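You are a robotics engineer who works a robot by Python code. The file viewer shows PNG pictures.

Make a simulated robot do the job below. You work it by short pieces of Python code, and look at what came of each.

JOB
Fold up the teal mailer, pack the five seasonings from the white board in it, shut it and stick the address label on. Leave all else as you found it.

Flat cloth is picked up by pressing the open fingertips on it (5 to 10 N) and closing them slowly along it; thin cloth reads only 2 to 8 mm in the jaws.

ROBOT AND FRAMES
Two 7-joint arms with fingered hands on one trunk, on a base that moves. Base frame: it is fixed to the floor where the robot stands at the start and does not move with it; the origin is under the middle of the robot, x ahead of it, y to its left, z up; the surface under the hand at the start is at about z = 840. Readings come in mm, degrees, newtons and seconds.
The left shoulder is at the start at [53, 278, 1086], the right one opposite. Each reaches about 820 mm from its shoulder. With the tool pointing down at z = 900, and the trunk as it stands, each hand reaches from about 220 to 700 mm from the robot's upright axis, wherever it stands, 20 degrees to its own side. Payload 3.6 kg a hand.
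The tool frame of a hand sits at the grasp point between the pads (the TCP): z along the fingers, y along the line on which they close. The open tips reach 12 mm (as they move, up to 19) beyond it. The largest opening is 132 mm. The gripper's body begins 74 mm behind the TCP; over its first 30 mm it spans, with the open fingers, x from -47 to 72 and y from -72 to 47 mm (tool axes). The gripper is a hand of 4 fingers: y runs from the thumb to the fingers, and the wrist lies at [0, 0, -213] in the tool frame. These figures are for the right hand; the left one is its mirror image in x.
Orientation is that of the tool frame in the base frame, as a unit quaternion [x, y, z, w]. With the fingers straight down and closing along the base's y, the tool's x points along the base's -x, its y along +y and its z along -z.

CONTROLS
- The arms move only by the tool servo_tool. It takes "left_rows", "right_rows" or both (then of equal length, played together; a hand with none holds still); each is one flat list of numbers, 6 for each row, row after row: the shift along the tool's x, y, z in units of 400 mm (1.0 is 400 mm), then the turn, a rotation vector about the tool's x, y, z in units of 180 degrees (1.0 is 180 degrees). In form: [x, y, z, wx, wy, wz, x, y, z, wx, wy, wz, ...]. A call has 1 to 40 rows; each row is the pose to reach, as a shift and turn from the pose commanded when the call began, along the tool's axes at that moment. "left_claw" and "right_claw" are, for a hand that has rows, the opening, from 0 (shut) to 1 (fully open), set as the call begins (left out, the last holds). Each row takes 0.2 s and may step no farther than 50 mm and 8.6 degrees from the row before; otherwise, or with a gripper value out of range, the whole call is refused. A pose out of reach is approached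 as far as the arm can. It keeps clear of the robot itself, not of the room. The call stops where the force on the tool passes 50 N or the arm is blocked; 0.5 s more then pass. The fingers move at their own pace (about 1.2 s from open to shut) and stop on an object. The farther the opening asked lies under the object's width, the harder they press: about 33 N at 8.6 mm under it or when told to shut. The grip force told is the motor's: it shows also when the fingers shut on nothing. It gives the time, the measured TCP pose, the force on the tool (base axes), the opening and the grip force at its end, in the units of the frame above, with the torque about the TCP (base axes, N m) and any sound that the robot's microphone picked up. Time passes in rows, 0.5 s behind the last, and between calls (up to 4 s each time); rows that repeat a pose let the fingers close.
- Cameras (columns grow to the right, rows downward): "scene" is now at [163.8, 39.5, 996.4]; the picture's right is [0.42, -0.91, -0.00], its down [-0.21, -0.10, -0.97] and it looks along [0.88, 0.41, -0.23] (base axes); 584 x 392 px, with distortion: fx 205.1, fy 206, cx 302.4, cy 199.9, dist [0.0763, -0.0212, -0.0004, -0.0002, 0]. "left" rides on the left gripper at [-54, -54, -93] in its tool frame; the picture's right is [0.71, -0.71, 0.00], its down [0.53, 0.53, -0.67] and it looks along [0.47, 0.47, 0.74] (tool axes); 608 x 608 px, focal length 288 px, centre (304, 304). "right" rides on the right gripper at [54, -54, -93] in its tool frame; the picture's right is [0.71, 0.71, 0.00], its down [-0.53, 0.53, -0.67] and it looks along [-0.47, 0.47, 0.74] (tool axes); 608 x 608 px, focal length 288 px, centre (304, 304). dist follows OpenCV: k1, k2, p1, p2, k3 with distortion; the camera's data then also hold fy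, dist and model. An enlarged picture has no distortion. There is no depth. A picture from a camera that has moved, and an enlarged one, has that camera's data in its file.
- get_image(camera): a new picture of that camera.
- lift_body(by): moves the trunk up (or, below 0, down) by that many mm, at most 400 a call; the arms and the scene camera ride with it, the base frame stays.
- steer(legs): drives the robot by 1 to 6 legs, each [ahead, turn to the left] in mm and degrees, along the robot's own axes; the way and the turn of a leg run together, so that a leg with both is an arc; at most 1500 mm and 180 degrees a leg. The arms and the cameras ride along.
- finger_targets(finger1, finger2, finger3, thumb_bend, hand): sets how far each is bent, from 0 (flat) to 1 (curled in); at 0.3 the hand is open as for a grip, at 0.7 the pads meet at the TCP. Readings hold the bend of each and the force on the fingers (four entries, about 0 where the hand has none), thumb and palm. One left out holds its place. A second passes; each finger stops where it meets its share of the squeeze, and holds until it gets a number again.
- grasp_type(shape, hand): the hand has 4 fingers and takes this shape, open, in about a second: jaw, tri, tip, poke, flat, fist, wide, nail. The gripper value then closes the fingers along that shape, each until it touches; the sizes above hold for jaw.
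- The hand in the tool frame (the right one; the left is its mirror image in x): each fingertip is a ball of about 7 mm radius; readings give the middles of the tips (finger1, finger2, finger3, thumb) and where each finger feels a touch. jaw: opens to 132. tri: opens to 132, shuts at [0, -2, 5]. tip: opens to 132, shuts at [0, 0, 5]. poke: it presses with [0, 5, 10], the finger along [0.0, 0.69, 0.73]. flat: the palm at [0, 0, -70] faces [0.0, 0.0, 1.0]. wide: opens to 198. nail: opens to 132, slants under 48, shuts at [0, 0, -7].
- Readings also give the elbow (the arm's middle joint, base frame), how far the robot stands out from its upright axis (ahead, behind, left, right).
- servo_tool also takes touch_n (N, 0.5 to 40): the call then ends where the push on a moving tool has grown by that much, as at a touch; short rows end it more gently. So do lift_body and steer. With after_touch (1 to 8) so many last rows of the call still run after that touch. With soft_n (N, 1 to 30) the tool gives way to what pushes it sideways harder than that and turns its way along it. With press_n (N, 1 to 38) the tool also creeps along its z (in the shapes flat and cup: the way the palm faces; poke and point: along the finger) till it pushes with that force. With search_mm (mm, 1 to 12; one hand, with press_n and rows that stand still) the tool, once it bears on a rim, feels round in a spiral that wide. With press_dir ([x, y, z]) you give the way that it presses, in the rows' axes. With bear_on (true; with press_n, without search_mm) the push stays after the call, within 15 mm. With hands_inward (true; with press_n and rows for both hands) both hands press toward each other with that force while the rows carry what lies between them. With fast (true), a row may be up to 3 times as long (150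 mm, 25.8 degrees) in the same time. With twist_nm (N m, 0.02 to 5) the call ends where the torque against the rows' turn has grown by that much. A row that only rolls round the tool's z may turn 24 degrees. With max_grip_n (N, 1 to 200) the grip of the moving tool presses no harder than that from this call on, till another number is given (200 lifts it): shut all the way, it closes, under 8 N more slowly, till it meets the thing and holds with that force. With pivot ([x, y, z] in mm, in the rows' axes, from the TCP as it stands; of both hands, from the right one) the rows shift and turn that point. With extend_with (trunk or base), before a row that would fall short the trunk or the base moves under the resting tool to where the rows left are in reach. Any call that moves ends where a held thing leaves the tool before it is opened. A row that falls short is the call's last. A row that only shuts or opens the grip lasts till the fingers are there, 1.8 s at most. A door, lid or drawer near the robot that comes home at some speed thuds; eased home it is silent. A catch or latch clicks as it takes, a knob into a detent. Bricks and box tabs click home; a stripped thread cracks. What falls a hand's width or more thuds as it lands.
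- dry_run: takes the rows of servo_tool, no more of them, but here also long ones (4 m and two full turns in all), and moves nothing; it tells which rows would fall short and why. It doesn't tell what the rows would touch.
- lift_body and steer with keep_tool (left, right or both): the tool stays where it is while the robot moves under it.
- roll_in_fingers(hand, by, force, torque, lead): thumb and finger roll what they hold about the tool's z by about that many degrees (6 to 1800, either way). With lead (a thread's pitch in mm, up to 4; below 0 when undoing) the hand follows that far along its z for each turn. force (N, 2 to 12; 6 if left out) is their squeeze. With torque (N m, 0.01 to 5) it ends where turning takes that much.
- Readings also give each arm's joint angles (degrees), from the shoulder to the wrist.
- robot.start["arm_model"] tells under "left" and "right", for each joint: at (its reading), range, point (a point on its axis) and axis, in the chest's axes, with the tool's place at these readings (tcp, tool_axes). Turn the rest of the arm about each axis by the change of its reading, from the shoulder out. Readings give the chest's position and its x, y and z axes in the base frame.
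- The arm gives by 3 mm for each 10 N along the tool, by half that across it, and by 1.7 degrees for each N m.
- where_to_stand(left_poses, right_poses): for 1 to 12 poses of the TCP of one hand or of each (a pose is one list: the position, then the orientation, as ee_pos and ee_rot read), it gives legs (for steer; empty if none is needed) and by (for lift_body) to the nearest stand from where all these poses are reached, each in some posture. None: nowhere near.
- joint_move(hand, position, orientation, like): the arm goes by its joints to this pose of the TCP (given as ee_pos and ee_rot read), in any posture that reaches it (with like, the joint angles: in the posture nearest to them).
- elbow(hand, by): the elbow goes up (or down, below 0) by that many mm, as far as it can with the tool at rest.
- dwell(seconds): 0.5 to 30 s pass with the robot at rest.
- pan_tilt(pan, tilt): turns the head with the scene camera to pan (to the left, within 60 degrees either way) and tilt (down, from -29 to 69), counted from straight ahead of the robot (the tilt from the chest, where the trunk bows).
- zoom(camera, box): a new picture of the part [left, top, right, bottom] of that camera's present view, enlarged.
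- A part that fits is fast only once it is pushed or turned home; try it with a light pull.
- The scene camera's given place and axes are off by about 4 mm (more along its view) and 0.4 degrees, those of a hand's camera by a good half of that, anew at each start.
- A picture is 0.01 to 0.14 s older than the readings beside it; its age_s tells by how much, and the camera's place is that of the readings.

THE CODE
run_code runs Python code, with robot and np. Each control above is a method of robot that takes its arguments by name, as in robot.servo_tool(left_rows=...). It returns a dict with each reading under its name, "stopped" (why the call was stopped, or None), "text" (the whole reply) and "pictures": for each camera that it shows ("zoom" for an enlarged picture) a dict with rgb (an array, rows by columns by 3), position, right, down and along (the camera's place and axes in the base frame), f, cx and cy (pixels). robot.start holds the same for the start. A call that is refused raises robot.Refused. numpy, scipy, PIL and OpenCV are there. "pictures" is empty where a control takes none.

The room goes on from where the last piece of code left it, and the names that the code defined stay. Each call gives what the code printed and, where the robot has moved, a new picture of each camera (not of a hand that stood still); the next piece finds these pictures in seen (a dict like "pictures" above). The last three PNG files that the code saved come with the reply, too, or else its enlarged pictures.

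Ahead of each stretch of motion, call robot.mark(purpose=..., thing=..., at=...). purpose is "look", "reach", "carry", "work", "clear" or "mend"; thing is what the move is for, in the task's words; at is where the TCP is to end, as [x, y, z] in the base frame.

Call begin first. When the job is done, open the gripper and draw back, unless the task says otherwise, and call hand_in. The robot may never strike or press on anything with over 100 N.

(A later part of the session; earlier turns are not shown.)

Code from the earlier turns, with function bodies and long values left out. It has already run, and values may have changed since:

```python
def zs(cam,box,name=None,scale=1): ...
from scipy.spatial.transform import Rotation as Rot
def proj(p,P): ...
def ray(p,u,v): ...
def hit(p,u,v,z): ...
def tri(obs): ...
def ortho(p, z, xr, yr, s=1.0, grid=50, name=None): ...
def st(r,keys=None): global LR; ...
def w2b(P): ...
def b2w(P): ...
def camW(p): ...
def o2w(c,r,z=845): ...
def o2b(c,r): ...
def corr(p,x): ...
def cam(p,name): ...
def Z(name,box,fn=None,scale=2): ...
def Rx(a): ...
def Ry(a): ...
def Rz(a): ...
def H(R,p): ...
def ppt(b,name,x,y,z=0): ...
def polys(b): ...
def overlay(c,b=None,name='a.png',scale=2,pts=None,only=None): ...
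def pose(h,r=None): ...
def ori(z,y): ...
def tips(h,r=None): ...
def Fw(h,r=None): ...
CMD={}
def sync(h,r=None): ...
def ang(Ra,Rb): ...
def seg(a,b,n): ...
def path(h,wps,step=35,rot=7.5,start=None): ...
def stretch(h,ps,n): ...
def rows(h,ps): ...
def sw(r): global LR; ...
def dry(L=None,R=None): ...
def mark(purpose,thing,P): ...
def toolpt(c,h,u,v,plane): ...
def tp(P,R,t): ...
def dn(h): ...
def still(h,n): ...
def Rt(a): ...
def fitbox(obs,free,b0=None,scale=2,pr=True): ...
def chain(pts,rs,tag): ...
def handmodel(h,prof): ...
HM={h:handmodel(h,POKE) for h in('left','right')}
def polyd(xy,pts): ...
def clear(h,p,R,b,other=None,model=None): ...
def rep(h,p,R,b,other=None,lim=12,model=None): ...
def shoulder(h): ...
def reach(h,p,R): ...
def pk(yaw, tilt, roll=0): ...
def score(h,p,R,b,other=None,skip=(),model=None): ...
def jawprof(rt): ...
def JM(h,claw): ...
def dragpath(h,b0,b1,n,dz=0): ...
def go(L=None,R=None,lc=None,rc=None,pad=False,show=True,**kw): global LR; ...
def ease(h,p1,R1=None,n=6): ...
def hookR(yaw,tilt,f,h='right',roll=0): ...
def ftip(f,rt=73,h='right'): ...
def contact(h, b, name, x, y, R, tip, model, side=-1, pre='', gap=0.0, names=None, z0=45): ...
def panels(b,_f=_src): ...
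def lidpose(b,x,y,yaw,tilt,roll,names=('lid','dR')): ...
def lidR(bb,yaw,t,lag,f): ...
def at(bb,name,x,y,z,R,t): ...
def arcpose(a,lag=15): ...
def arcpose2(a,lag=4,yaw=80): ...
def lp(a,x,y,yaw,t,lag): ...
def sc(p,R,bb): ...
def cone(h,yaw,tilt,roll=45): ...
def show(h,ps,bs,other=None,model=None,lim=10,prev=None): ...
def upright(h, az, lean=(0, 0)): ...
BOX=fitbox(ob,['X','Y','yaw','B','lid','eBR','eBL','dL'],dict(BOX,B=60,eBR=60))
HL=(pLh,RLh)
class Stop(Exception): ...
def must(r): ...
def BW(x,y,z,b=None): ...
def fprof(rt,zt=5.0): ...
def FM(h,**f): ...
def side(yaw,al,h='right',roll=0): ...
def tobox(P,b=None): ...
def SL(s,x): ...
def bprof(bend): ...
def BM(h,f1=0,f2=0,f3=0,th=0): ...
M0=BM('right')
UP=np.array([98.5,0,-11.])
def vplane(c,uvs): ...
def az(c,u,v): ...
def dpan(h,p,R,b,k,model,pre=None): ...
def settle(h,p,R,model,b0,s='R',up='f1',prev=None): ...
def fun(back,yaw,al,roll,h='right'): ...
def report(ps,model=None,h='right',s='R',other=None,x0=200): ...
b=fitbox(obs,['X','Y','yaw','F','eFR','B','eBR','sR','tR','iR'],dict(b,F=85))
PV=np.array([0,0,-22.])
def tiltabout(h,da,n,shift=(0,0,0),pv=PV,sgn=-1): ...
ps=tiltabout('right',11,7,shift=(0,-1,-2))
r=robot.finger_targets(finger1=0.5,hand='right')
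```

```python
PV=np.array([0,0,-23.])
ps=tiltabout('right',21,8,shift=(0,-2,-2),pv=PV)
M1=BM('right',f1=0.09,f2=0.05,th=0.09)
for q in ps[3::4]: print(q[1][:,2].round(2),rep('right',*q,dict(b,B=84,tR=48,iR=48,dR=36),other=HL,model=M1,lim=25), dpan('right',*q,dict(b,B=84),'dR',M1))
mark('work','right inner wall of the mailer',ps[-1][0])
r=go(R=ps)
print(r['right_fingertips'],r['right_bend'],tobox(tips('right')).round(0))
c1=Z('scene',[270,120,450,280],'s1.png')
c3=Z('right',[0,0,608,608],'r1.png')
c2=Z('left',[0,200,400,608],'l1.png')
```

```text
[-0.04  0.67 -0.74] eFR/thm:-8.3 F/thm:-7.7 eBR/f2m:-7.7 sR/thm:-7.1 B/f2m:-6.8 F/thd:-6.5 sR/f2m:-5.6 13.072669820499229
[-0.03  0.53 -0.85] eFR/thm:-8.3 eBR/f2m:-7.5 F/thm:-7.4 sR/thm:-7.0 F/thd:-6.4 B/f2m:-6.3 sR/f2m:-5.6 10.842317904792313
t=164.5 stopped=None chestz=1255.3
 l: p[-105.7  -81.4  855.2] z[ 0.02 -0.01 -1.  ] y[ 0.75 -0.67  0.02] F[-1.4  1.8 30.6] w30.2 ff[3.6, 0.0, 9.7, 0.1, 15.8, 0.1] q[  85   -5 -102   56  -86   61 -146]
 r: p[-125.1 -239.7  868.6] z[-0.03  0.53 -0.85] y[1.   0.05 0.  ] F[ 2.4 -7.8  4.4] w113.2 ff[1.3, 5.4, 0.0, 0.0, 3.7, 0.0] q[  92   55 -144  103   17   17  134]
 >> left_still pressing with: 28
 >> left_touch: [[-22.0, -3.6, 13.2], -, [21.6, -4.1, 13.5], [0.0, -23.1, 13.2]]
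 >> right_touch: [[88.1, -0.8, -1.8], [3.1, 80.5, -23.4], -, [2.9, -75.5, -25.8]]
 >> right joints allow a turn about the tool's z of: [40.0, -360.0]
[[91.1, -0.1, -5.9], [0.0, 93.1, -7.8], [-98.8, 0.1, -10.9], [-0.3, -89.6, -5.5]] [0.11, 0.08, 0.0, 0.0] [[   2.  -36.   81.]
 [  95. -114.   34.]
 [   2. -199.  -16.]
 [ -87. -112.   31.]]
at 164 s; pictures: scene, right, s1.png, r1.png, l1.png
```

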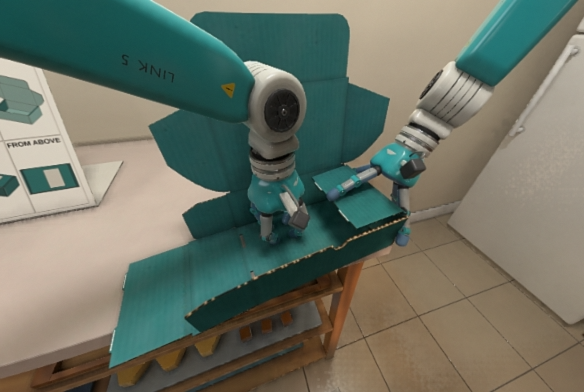

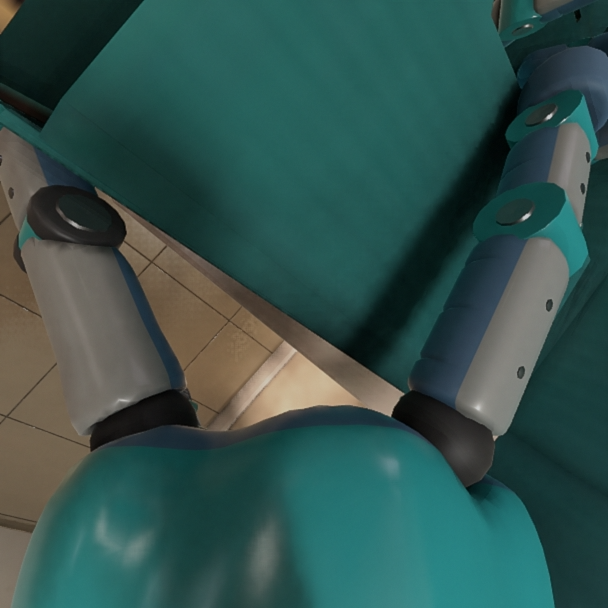

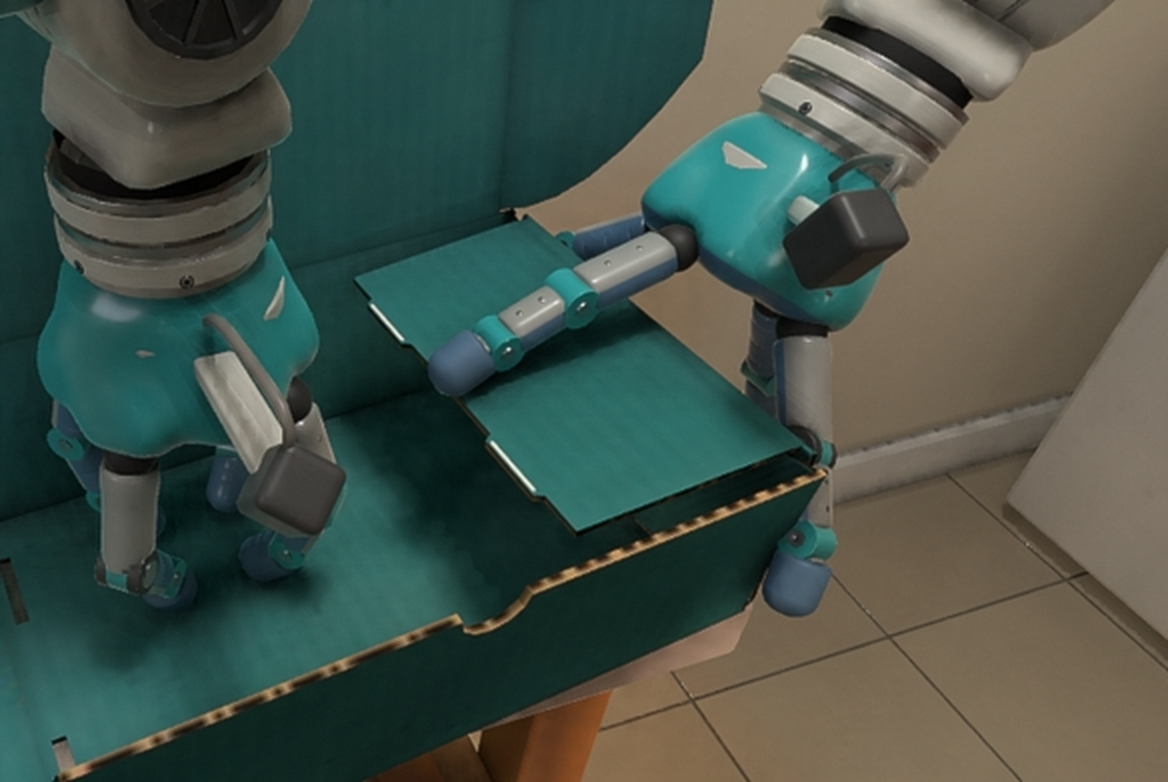

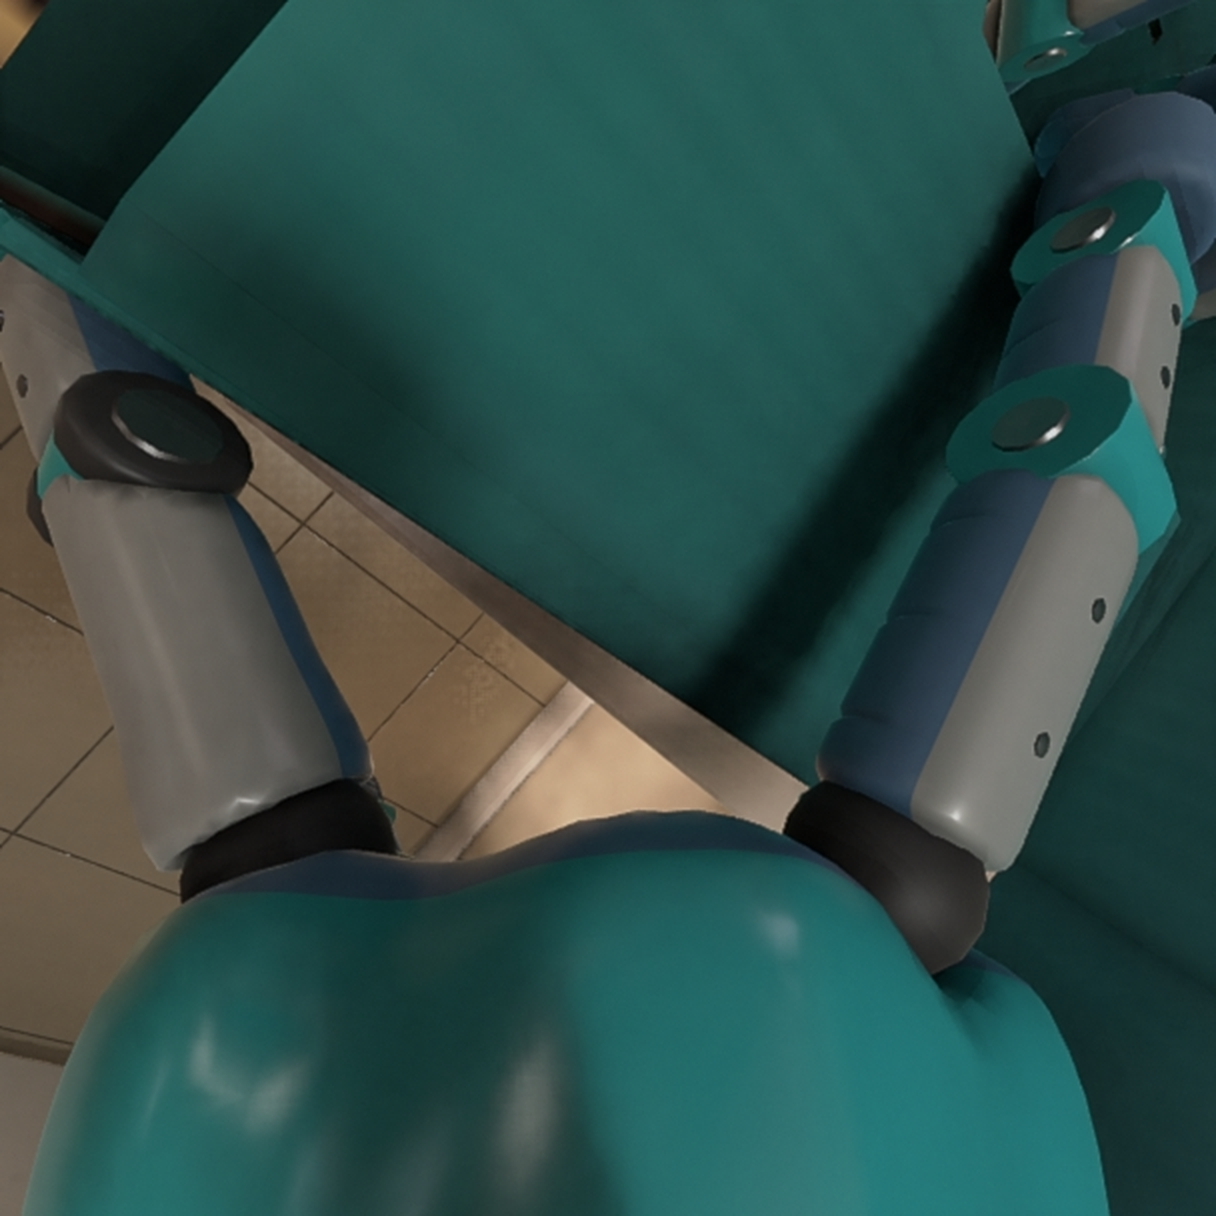

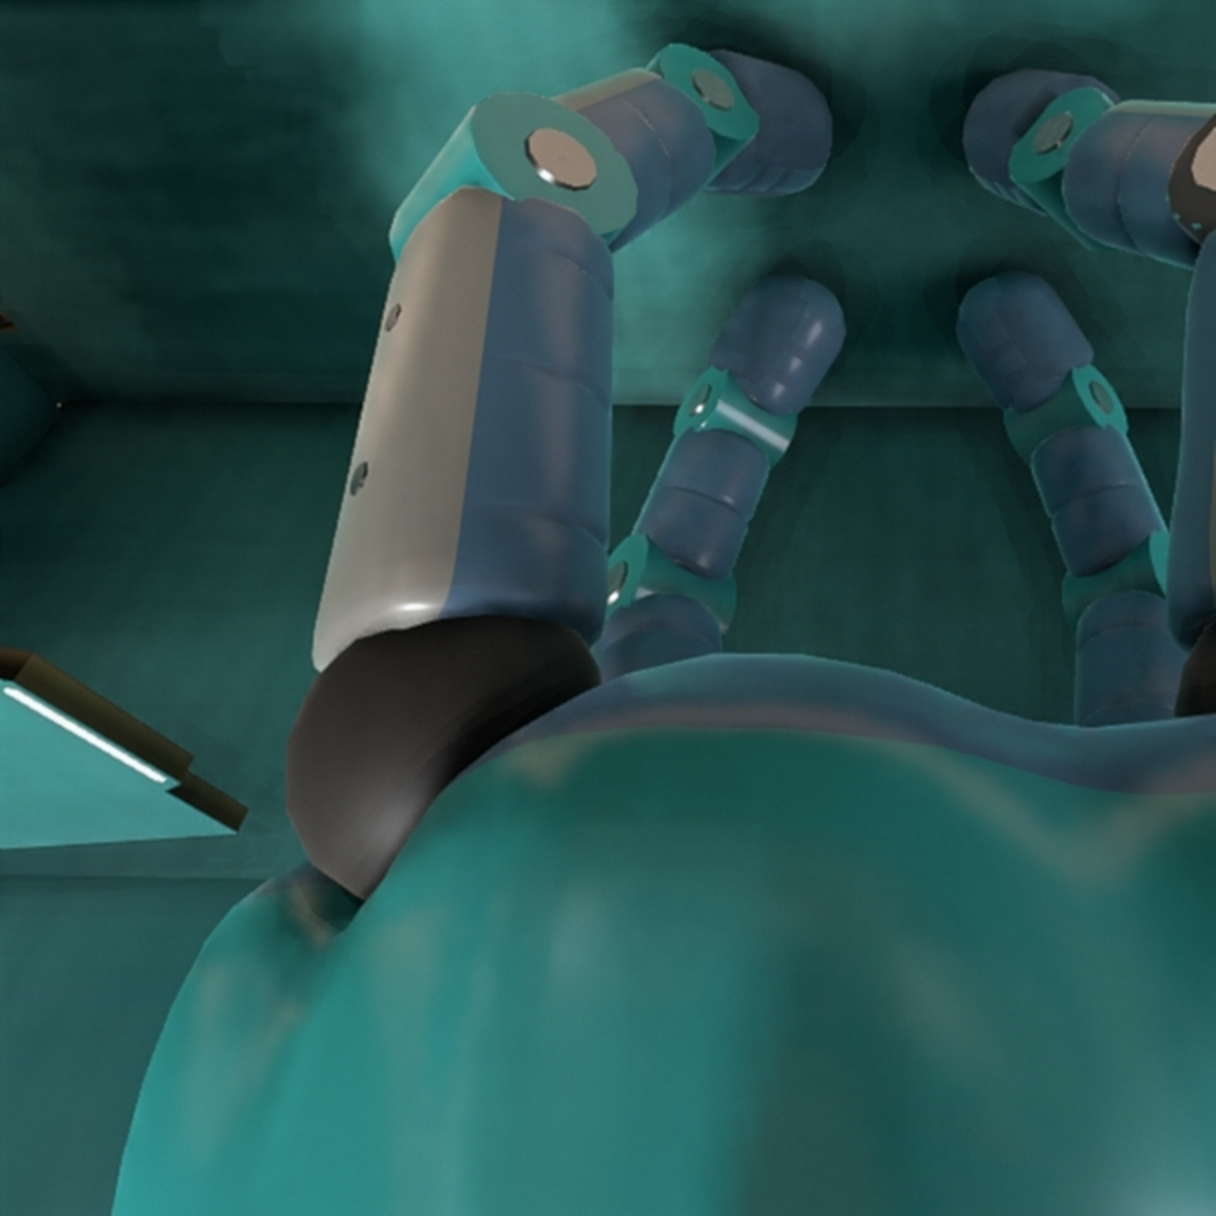

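```python
obs=[(c1,(357,277),('iR',70,-278.3,-1.5)),(c1,(578,530),('iR',-70,-278.3,-1.5)),(c1,(828,472),('F',-153,-116.5,0)),(c1,(459,617),('F',-153,11,0)),(c1,(531,589),('F',-153,-11,0)),(c1,(506,208),('lid',153.5,-109,1.5)),
(c1,(5,560),SL(1,55.5)),(c1,(22,622),SL(1,24.5)),(c1,(62,740),SL(1,-24.5)),(c3,(80,268),('tR',-72.5,-197.5,-1.5)),(c3,(125,200),('tR',-72.5,-203.4,-1.5)),(c2,(243,832),('iR',70,-278.3,-1.5))]
b=fitbox(obs,['X','Y','yaw','F','B','sR','tR','iR'],dict(b,F=85,B=84,tR=48,iR=48,eFR=90,eBR=90))
BOX.update(b)
overlay(c1,b,'a.png')
HM['right']=M1
HR=pose('right')
def lcone(tilt,yaw=-90): return cone('left',yaw+BOX['yaw'],tilt)
wp=[(BW(24,46,36),CMD['left'][1]),(BW(8,36,78),lcone(12)),(BW(-18,4,106),lcone(25)),(BW(-36,-44,108),lcone(35))]
psL=path('left',wp,step=26)
show('left',psL,[BOX]*len(psL),other=HR,lim=25)
d=dry(L=psL)
```

```text
{'X': -135.5, 'Y': -131.9, 'yaw': 3.9, 'F': 86.0, 'B': 83.4, 'sR': 93.8, 'tR': 69.3, 'iR': 21.9} res [ -7.   7.  -4.   9.  -3.  -2.   3.   1.   1.   0.  -6.   9.   2.   4.   4.   5.   1.   4.   9.   3.   3.  -5. -22.  -6.]
[-111.  -83.  859.] 19 0 554 base/thd:3.8 base/f3d:4.1 base/f1d:4.3 base/f2d:4.5 table/thd:6.8 table/f3d:7.1 table/f1d:7.3
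[-115.  -84.  878.] 19 0 546 lid/palm:18.6 base/thd:21.8 base/f3d:22.1 base/f1d:22.3 base/f2d:22.6 table/thd:24.8 tuck/wrist:25.0
[-122.  -90.  898.] 23 5 526 
[-130.  -95.  920.] 23 5 507 
[-142. -112.  934.] 25 7 491 
[-154. -129.  948.] 25 7 477 
[-161. -154.  948.] 26 5 478 hand/f2d:19.8 hand/f3d:20.6 iR/thd:21.3 iR/f3d:22.3
[-168. -178.  950.] 26 5 482 iR/f3d:17.1 iR/thd:17.1 hand/f3d:19.3 hand/f2d:20.2 iR/f1d:24.8 iR/f2d:24.8
every row is in reach
left fingertips at the last pose, as now bent (base frame): [[465.0, -287.0, 955.0], [495.0, -273.0, 956.0], [484.0, -250.0, 937.0], [455.0, -262.0, 938.0]]
at 164 s; pictures: scene, a.png
```

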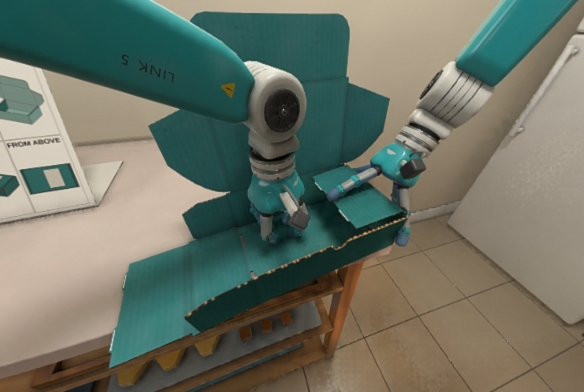

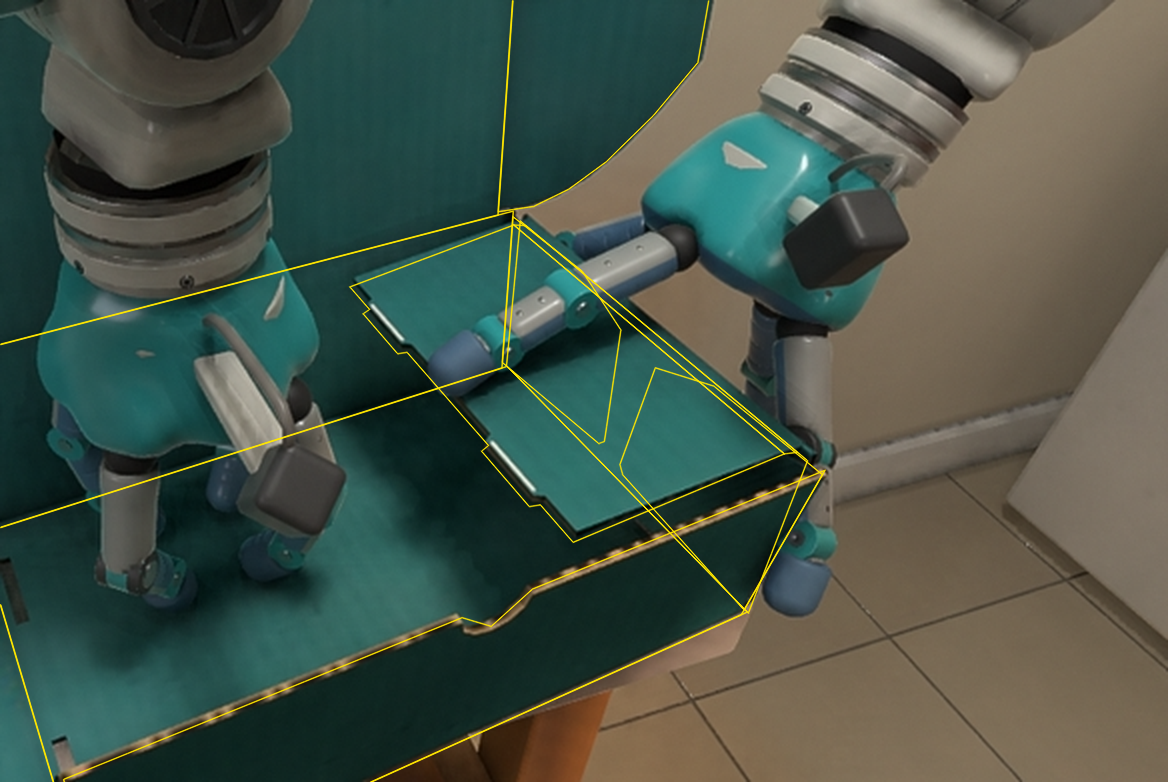

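```python
BOX.update(X=-134.2,Y=-130.4,yaw=3.4,sR=91,tR=46,iR=47,F=85.5,B=83.5)
p0,R0=CMD['left']
ps=[(p0+[0,0,6],R0),(p0+[0,0,13],R0)]+[(psL[0][0]+[1,0,7],psL[0][1])]+psL[1:]
mark('reach','right inner wall of the mailer',ps[-1][0])
r=go(L=ps,lc=0.06)
print(r['left_fingertips'],r['right_fingertips'],tobox(tips('right')).round(0))
c1=Z('scene',[230,120,450,300],'s1.png')
c3=Z('right',[0,0,608,608],'r1.png')
c2=Z('left',[0,0,608,608],'l1.png')
```

```text
t=165.5 stopped=stopped in row 3 (left hand): the held thing left the tool; the commanded pose is now the measured one chestz=1253.8
 l: p[-108.4  -80.8  851.2] z[ 0.02 -0.02 -1.  ] y[ 0.74 -0.67  0.03] F[0.4 0.3 0.7] w16.3 ff[0.1, 0.0, 0.0, 0.0, 0.1, 0.0] q[  85   -4 -102   57  -86   61 -146]
 r: p[-126.  -237.3  867.4] z[-0.03  0.53 -0.84] y[1.   0.06 0.  ] F[-0.3 -1.3  1.9] w112.4 ff[1.6, 1.8, 0.1, 0.0, 1.4, 0.0] q[  92   55 -144  104   17   17  134]
 >> right_touch: [[87.7, 0.5, -1.8], [4.1, 76.0, -16.7], -, [3.3, -81.7, -8.2]]
 >> left joints allow a turn about the tool's z of: [20.0, -120.0]
 >> stopped in row 3 (left hand): the held thing left the tool; the commanded pose is now the measured one
[[-4.4, -0.1, -1.0], [-0.6, 6.0, 0.2], [4.3, -0.1, -0.8], [-0.2, -6.0, 0.4]] [[91.1, -0.1, -5.9], [-0.3, 89.0, -3.6], [-98.8, 0.1, -10.9], [-0.7, -87.7, -3.9]] [[   2.  -33.   80.]
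 [  91. -109.   29.]
 [   2. -196.  -18.]
 [ -86. -110.   29.]]
at 166 s; pictures: scene, left, s1.png, r1.png, l1.png
```

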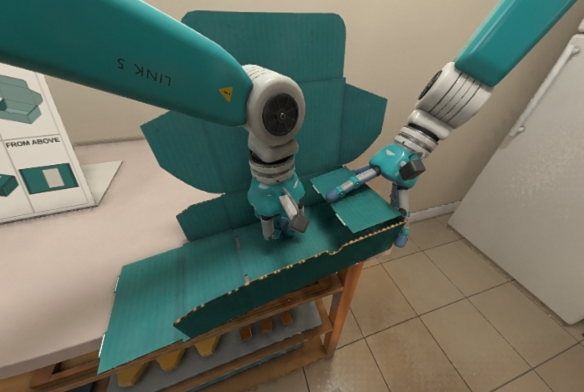

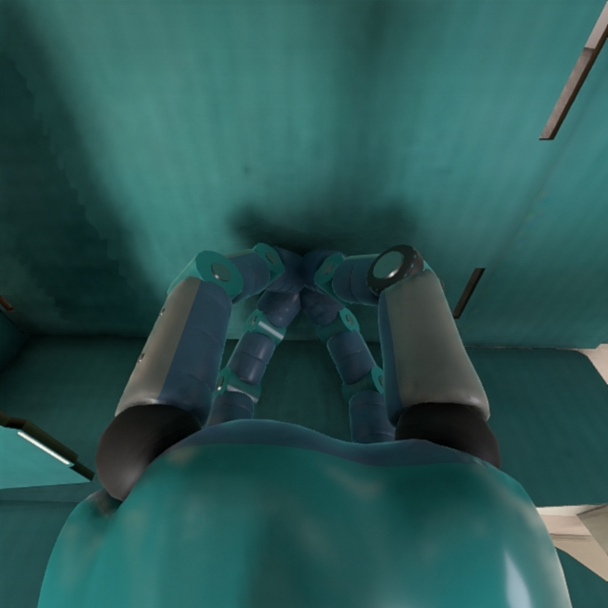

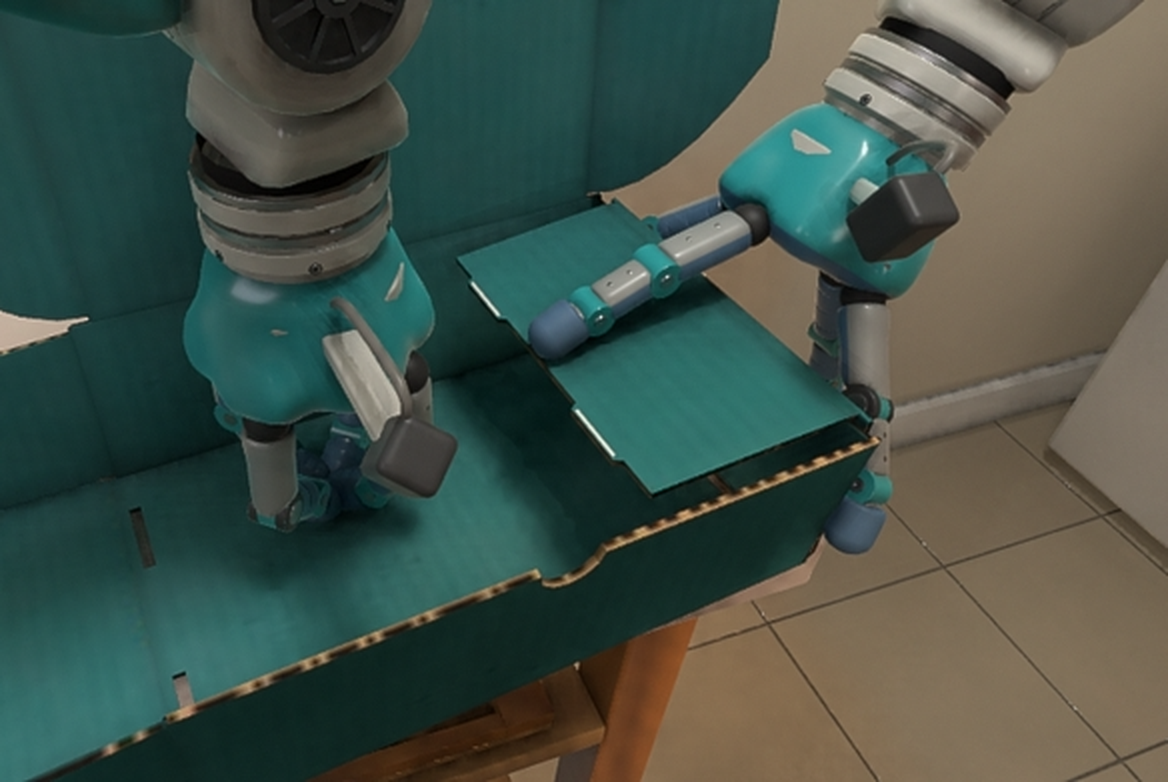

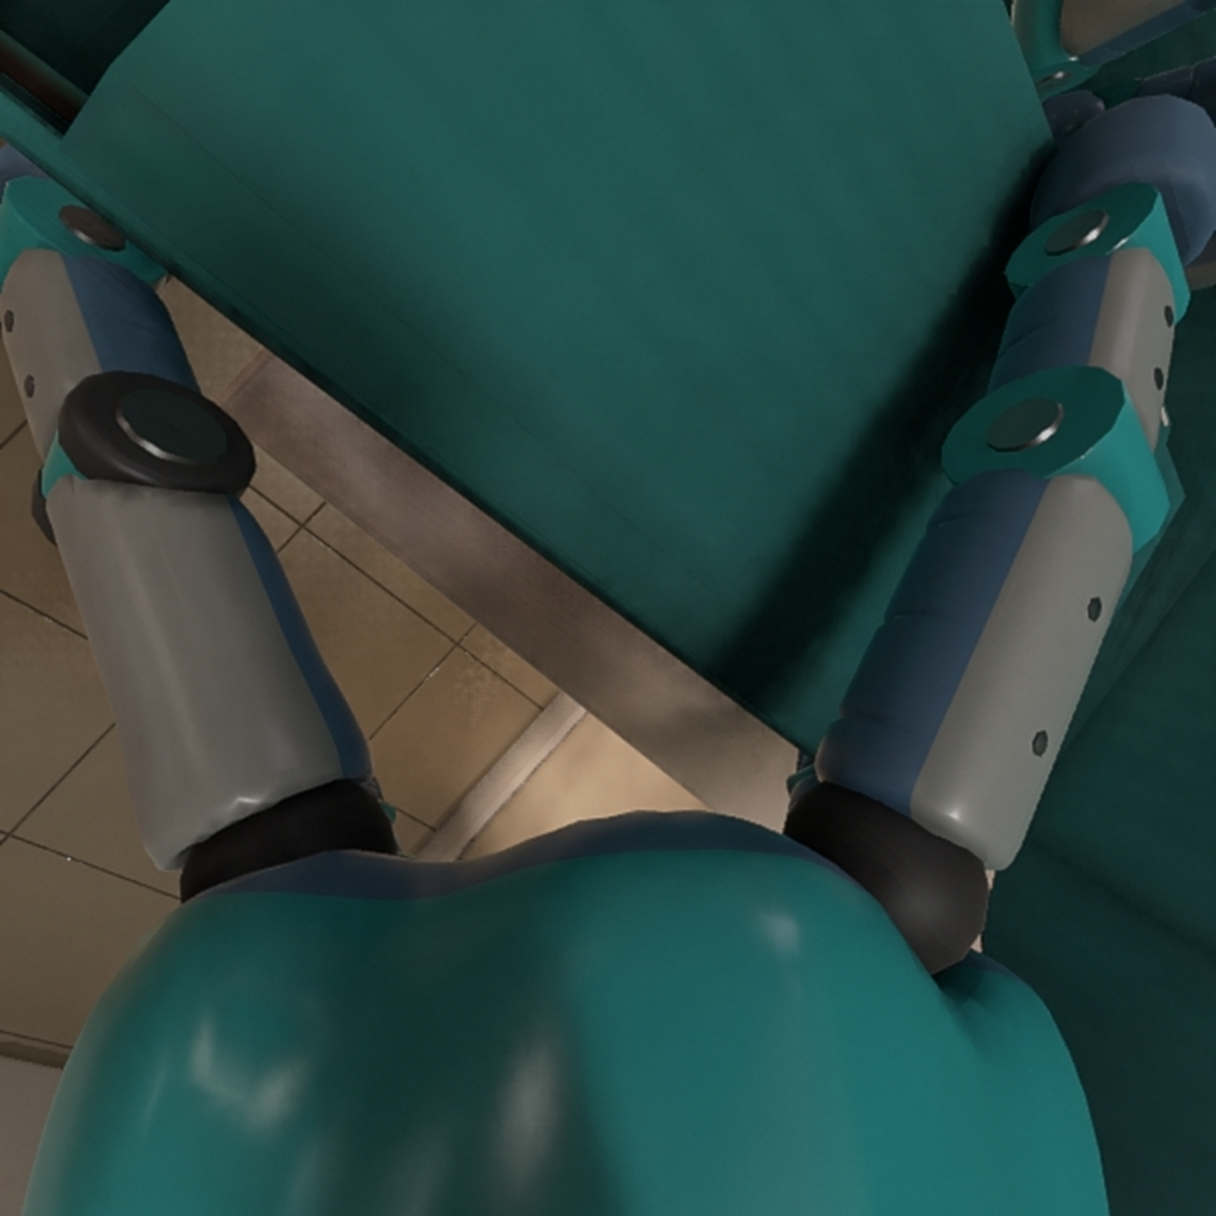

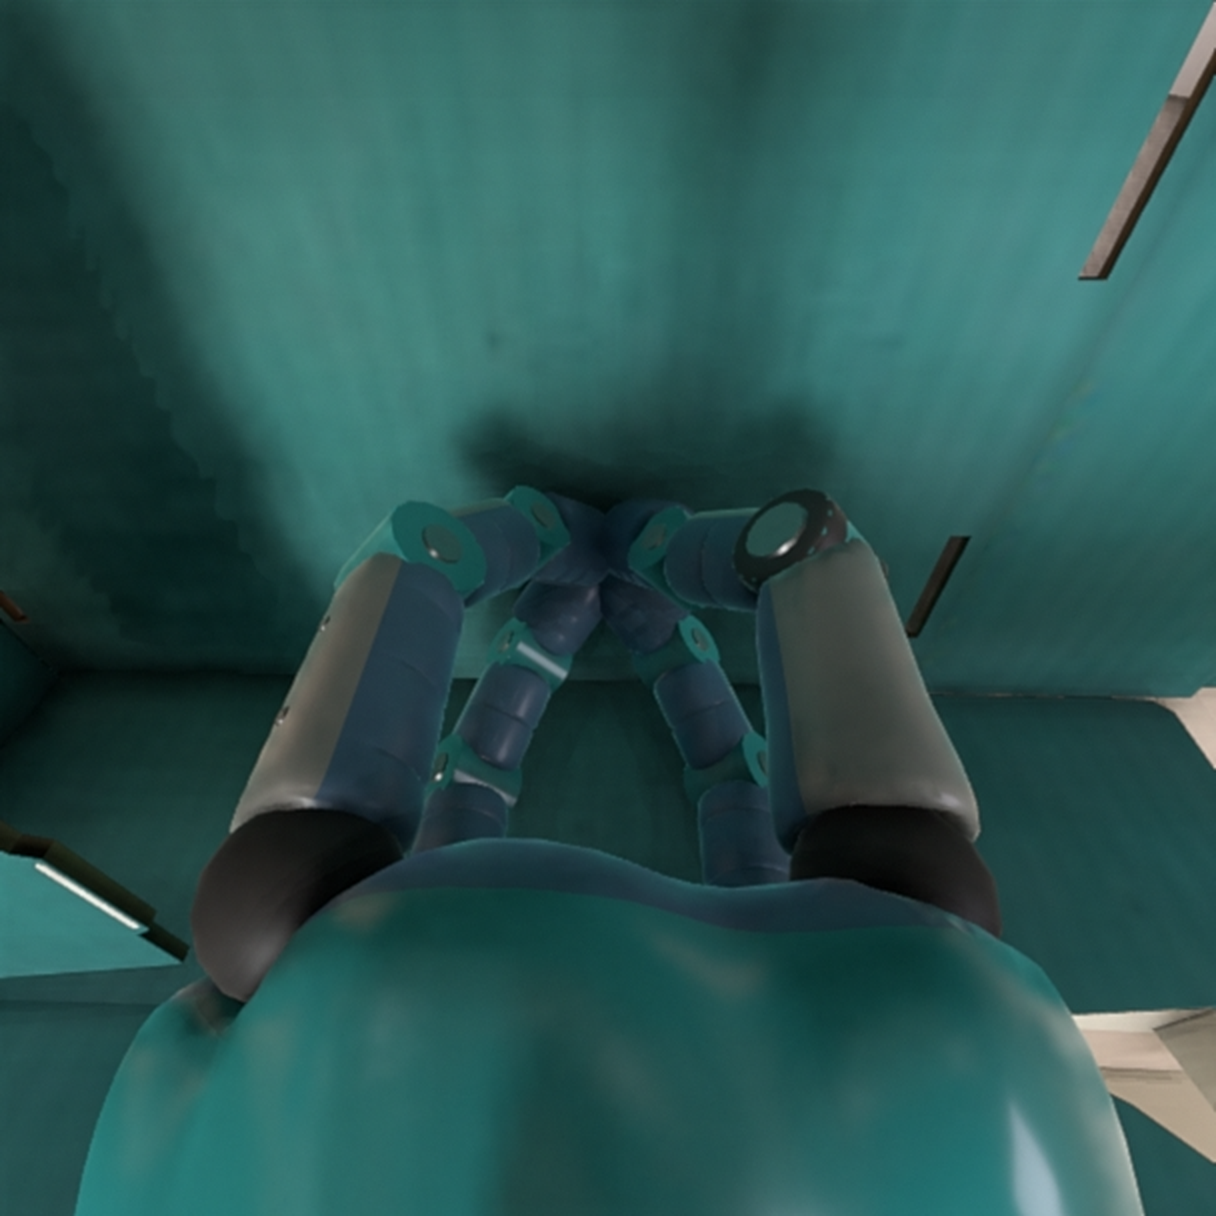

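```python
obs=[(c1,(458,260),('iR',70,-278.3,-1.5)),(c1,(652,492),('iR',-70,-278.3,-1.5)),(c1,(877,440),('F',-153,-116.5,0)),(c1,(538,574),('F',-153,11,0)),(c1,(607,547),('F',-153,-11,0)),(c1,(588,195),('lid',153.5,-109,1.5)),(c1,(88,319),('lid',153.5,109,1.5)),
(c1,(135,509),SL(1,55.5)),(c1,(150,567),SL(1,24.5)),(c1,(180,675),SL(1,-24.5)),(c3,(62,140),('tR',-72.5,-197.5,-1.5)),(c3,(105,75),('tR',-72.5,-203.4,-1.5)),
(c2,(1093,278),SL(1,-24.5)),(c2,(959,537),SL(1,24.5)),(c2,(912,636),SL(1,55.5)),(c2,(18,619),SL(-1,55.5))]
b=fitbox(obs,['X','Y','yaw','F','B','sR','tR','iR'],BOX)
overlay(c1,b,'a.png');overlay(c2,b,'b.png')
print(tobox(tips('right'),b).round(0),CMD['left'][0],CMD['right'][0])
```

```text
{'X': -136.5, 'Y': -121.9, 'yaw': 2.5, 'F': 84.2, 'B': 81.9, 'sR': 90.0, 'tR': 79.9, 'iR': 15.0} res [  1.  -2.  -2.   2.  -1.   4.  -4.   1.  -7.   3.  -3.   3.   3.  -0.  -0.  -2.  -1.  -2.  -4.  -3.  -2.   9.   5.  -6.   4.  -6.   2.  -2.  -5.   1. -15.
  -5.]
[[   4.  -42.   80.]
 [  94. -117.   29.]
 [   7. -205.  -18.]
 [ -82. -120.   29.]] [-108.36111015  -80.81410648  851.2       ] [-127.71162027 -234.90784591  868.41879143]
at 166 s; pictures: a.png, b.png
```

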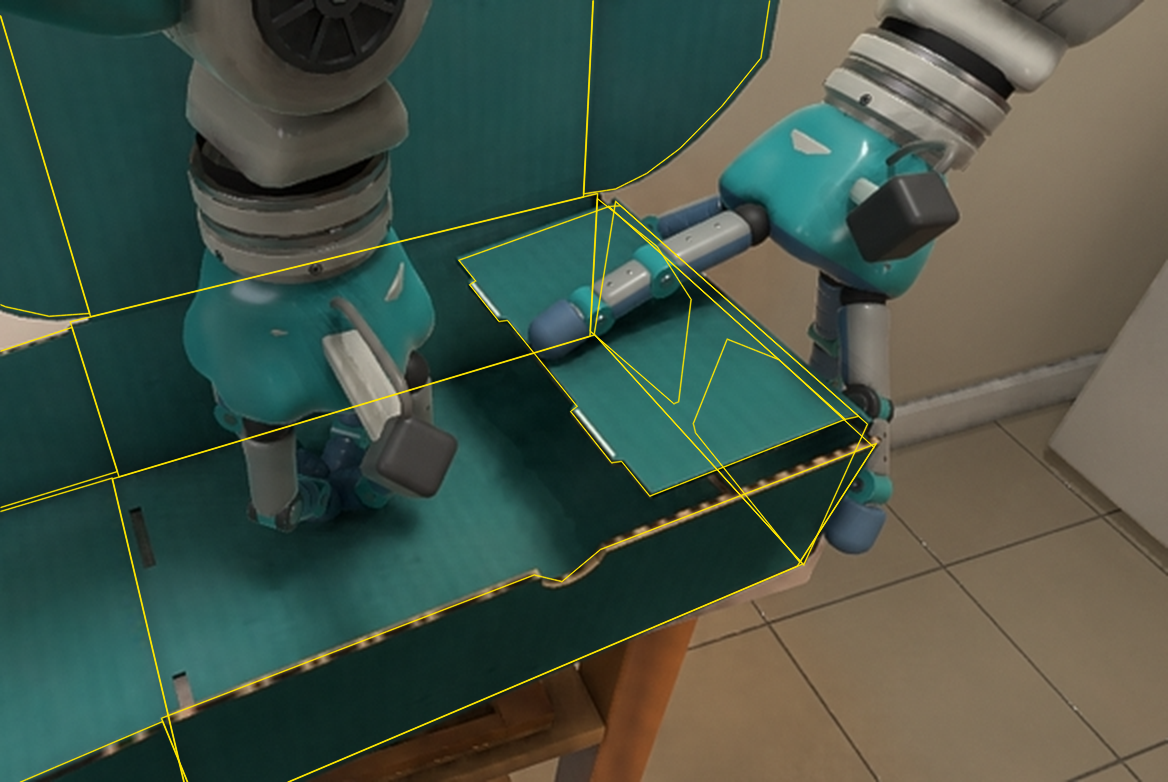

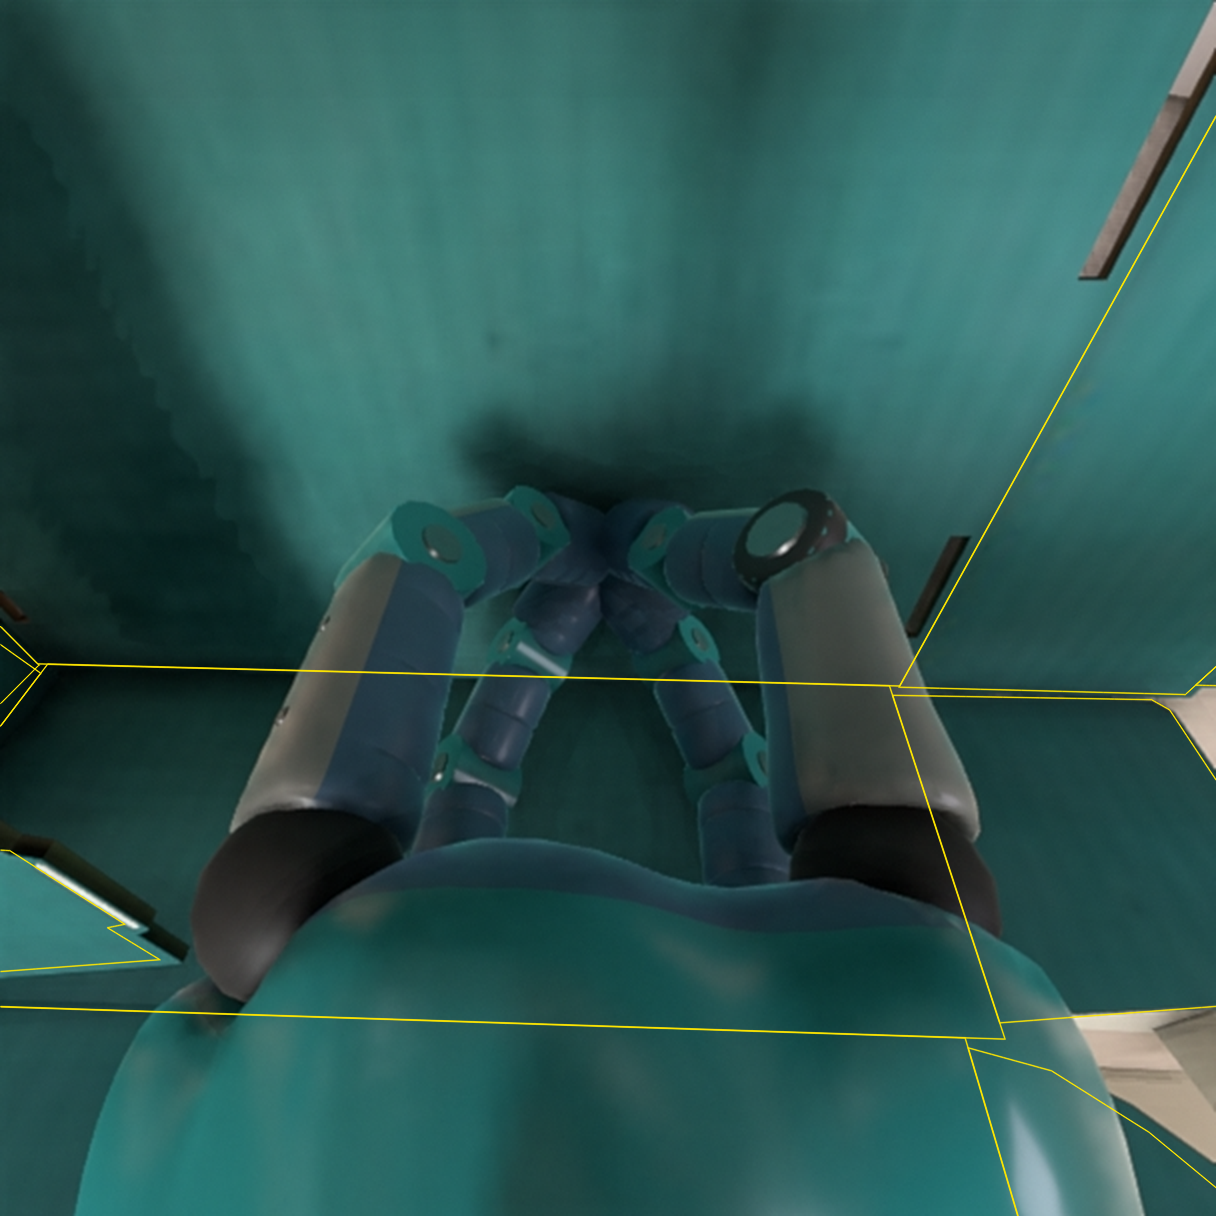

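```python
BOX.update(b);HR=pose('right')
wp=[(BW(24,38,36),CMD['left'][1]),(BW(8,30,78),lcone(12)),(BW(-18,2,104),lcone(25)),(BW(-35,-46,102),lcone(35))]
psL=path('left',wp,step=28)
show('left',psL,[BOX]*len(psL),other=HR,lim=20)
mark('reach','right inner wall of the mailer',psL[-1][0])
r=go(L=psL,lc=0.1)
print(r['left_fingertips'],r['right_fingertips'],tobox(tips('right')).round(0))
c1=Z('scene',[230,120,450,300],'s1.png')
c2=Z('left',[0,0,608,608],'l1.png')
```

```text
[-114.  -83.  878.] 27 0 545 
[-122.  -87.  898.] 23 5 523 
[-130.  -92.  920.] 23 5 503 
[-142. -106.  932.] 23 6 486 
[-155. -121.  946.] 23 7 470 
[-162. -145.  944.] 25 5 472 
[-169. -169.  944.] 25 5 476 iR/f3d:11.8 iR/thd:11.8 hand/f2d:19.4 hand/f3d:19.6 iR/f1d:19.6 iR/f2d:19.6
t=167.8 stopped=None chestz=1253.8
 l: p[-168.9 -170.1  944.6] z[ 0.03 -0.57 -0.82] y[ 0.73 -0.55  0.41] F[ 0.4  0.8 -0.1] w13.8 ff[0.1, 0.0, 0.0, 0.1, 0.1, 0.0] q[  86    8  -94   87 -105   36 -122]
 r: p[-126.2 -237.1  867.2] z[-0.03  0.53 -0.85] y[ 1.    0.06 -0.  ] F[ 0.1 -0.9  2.1] w112.0 ff[1.5, 1.7, 0.0, 0.1, 1.1, 0.0] q[  92   55 -144  104   17   16  134]
 >> right_touch: [[87.9, 0.4, -1.3], [4.0, 76.0, -16.5], -, [2.8, -81.5, -8.2]]
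 >> left joints allow a turn about the tool's z of: [50.0, -270.0]
[[-13.1, -0.3, 5.3], [0.0, 12.6, 4.9], [12.9, -0.4, 5.7], [0.0, -12.7, 4.8]] [[91.1, -0.1, -6.1], [-0.2, 88.9, -3.0], [-98.8, 0.1, -10.9], [-0.7, -87.7, -3.9]] [[   4.  -42.   79.]
 [  94. -116.   28.]
 [   7. -205.  -18.]
 [ -82. -120.   29.]]
at 168 s; pictures: scene, left, s1.png, l1.png
```

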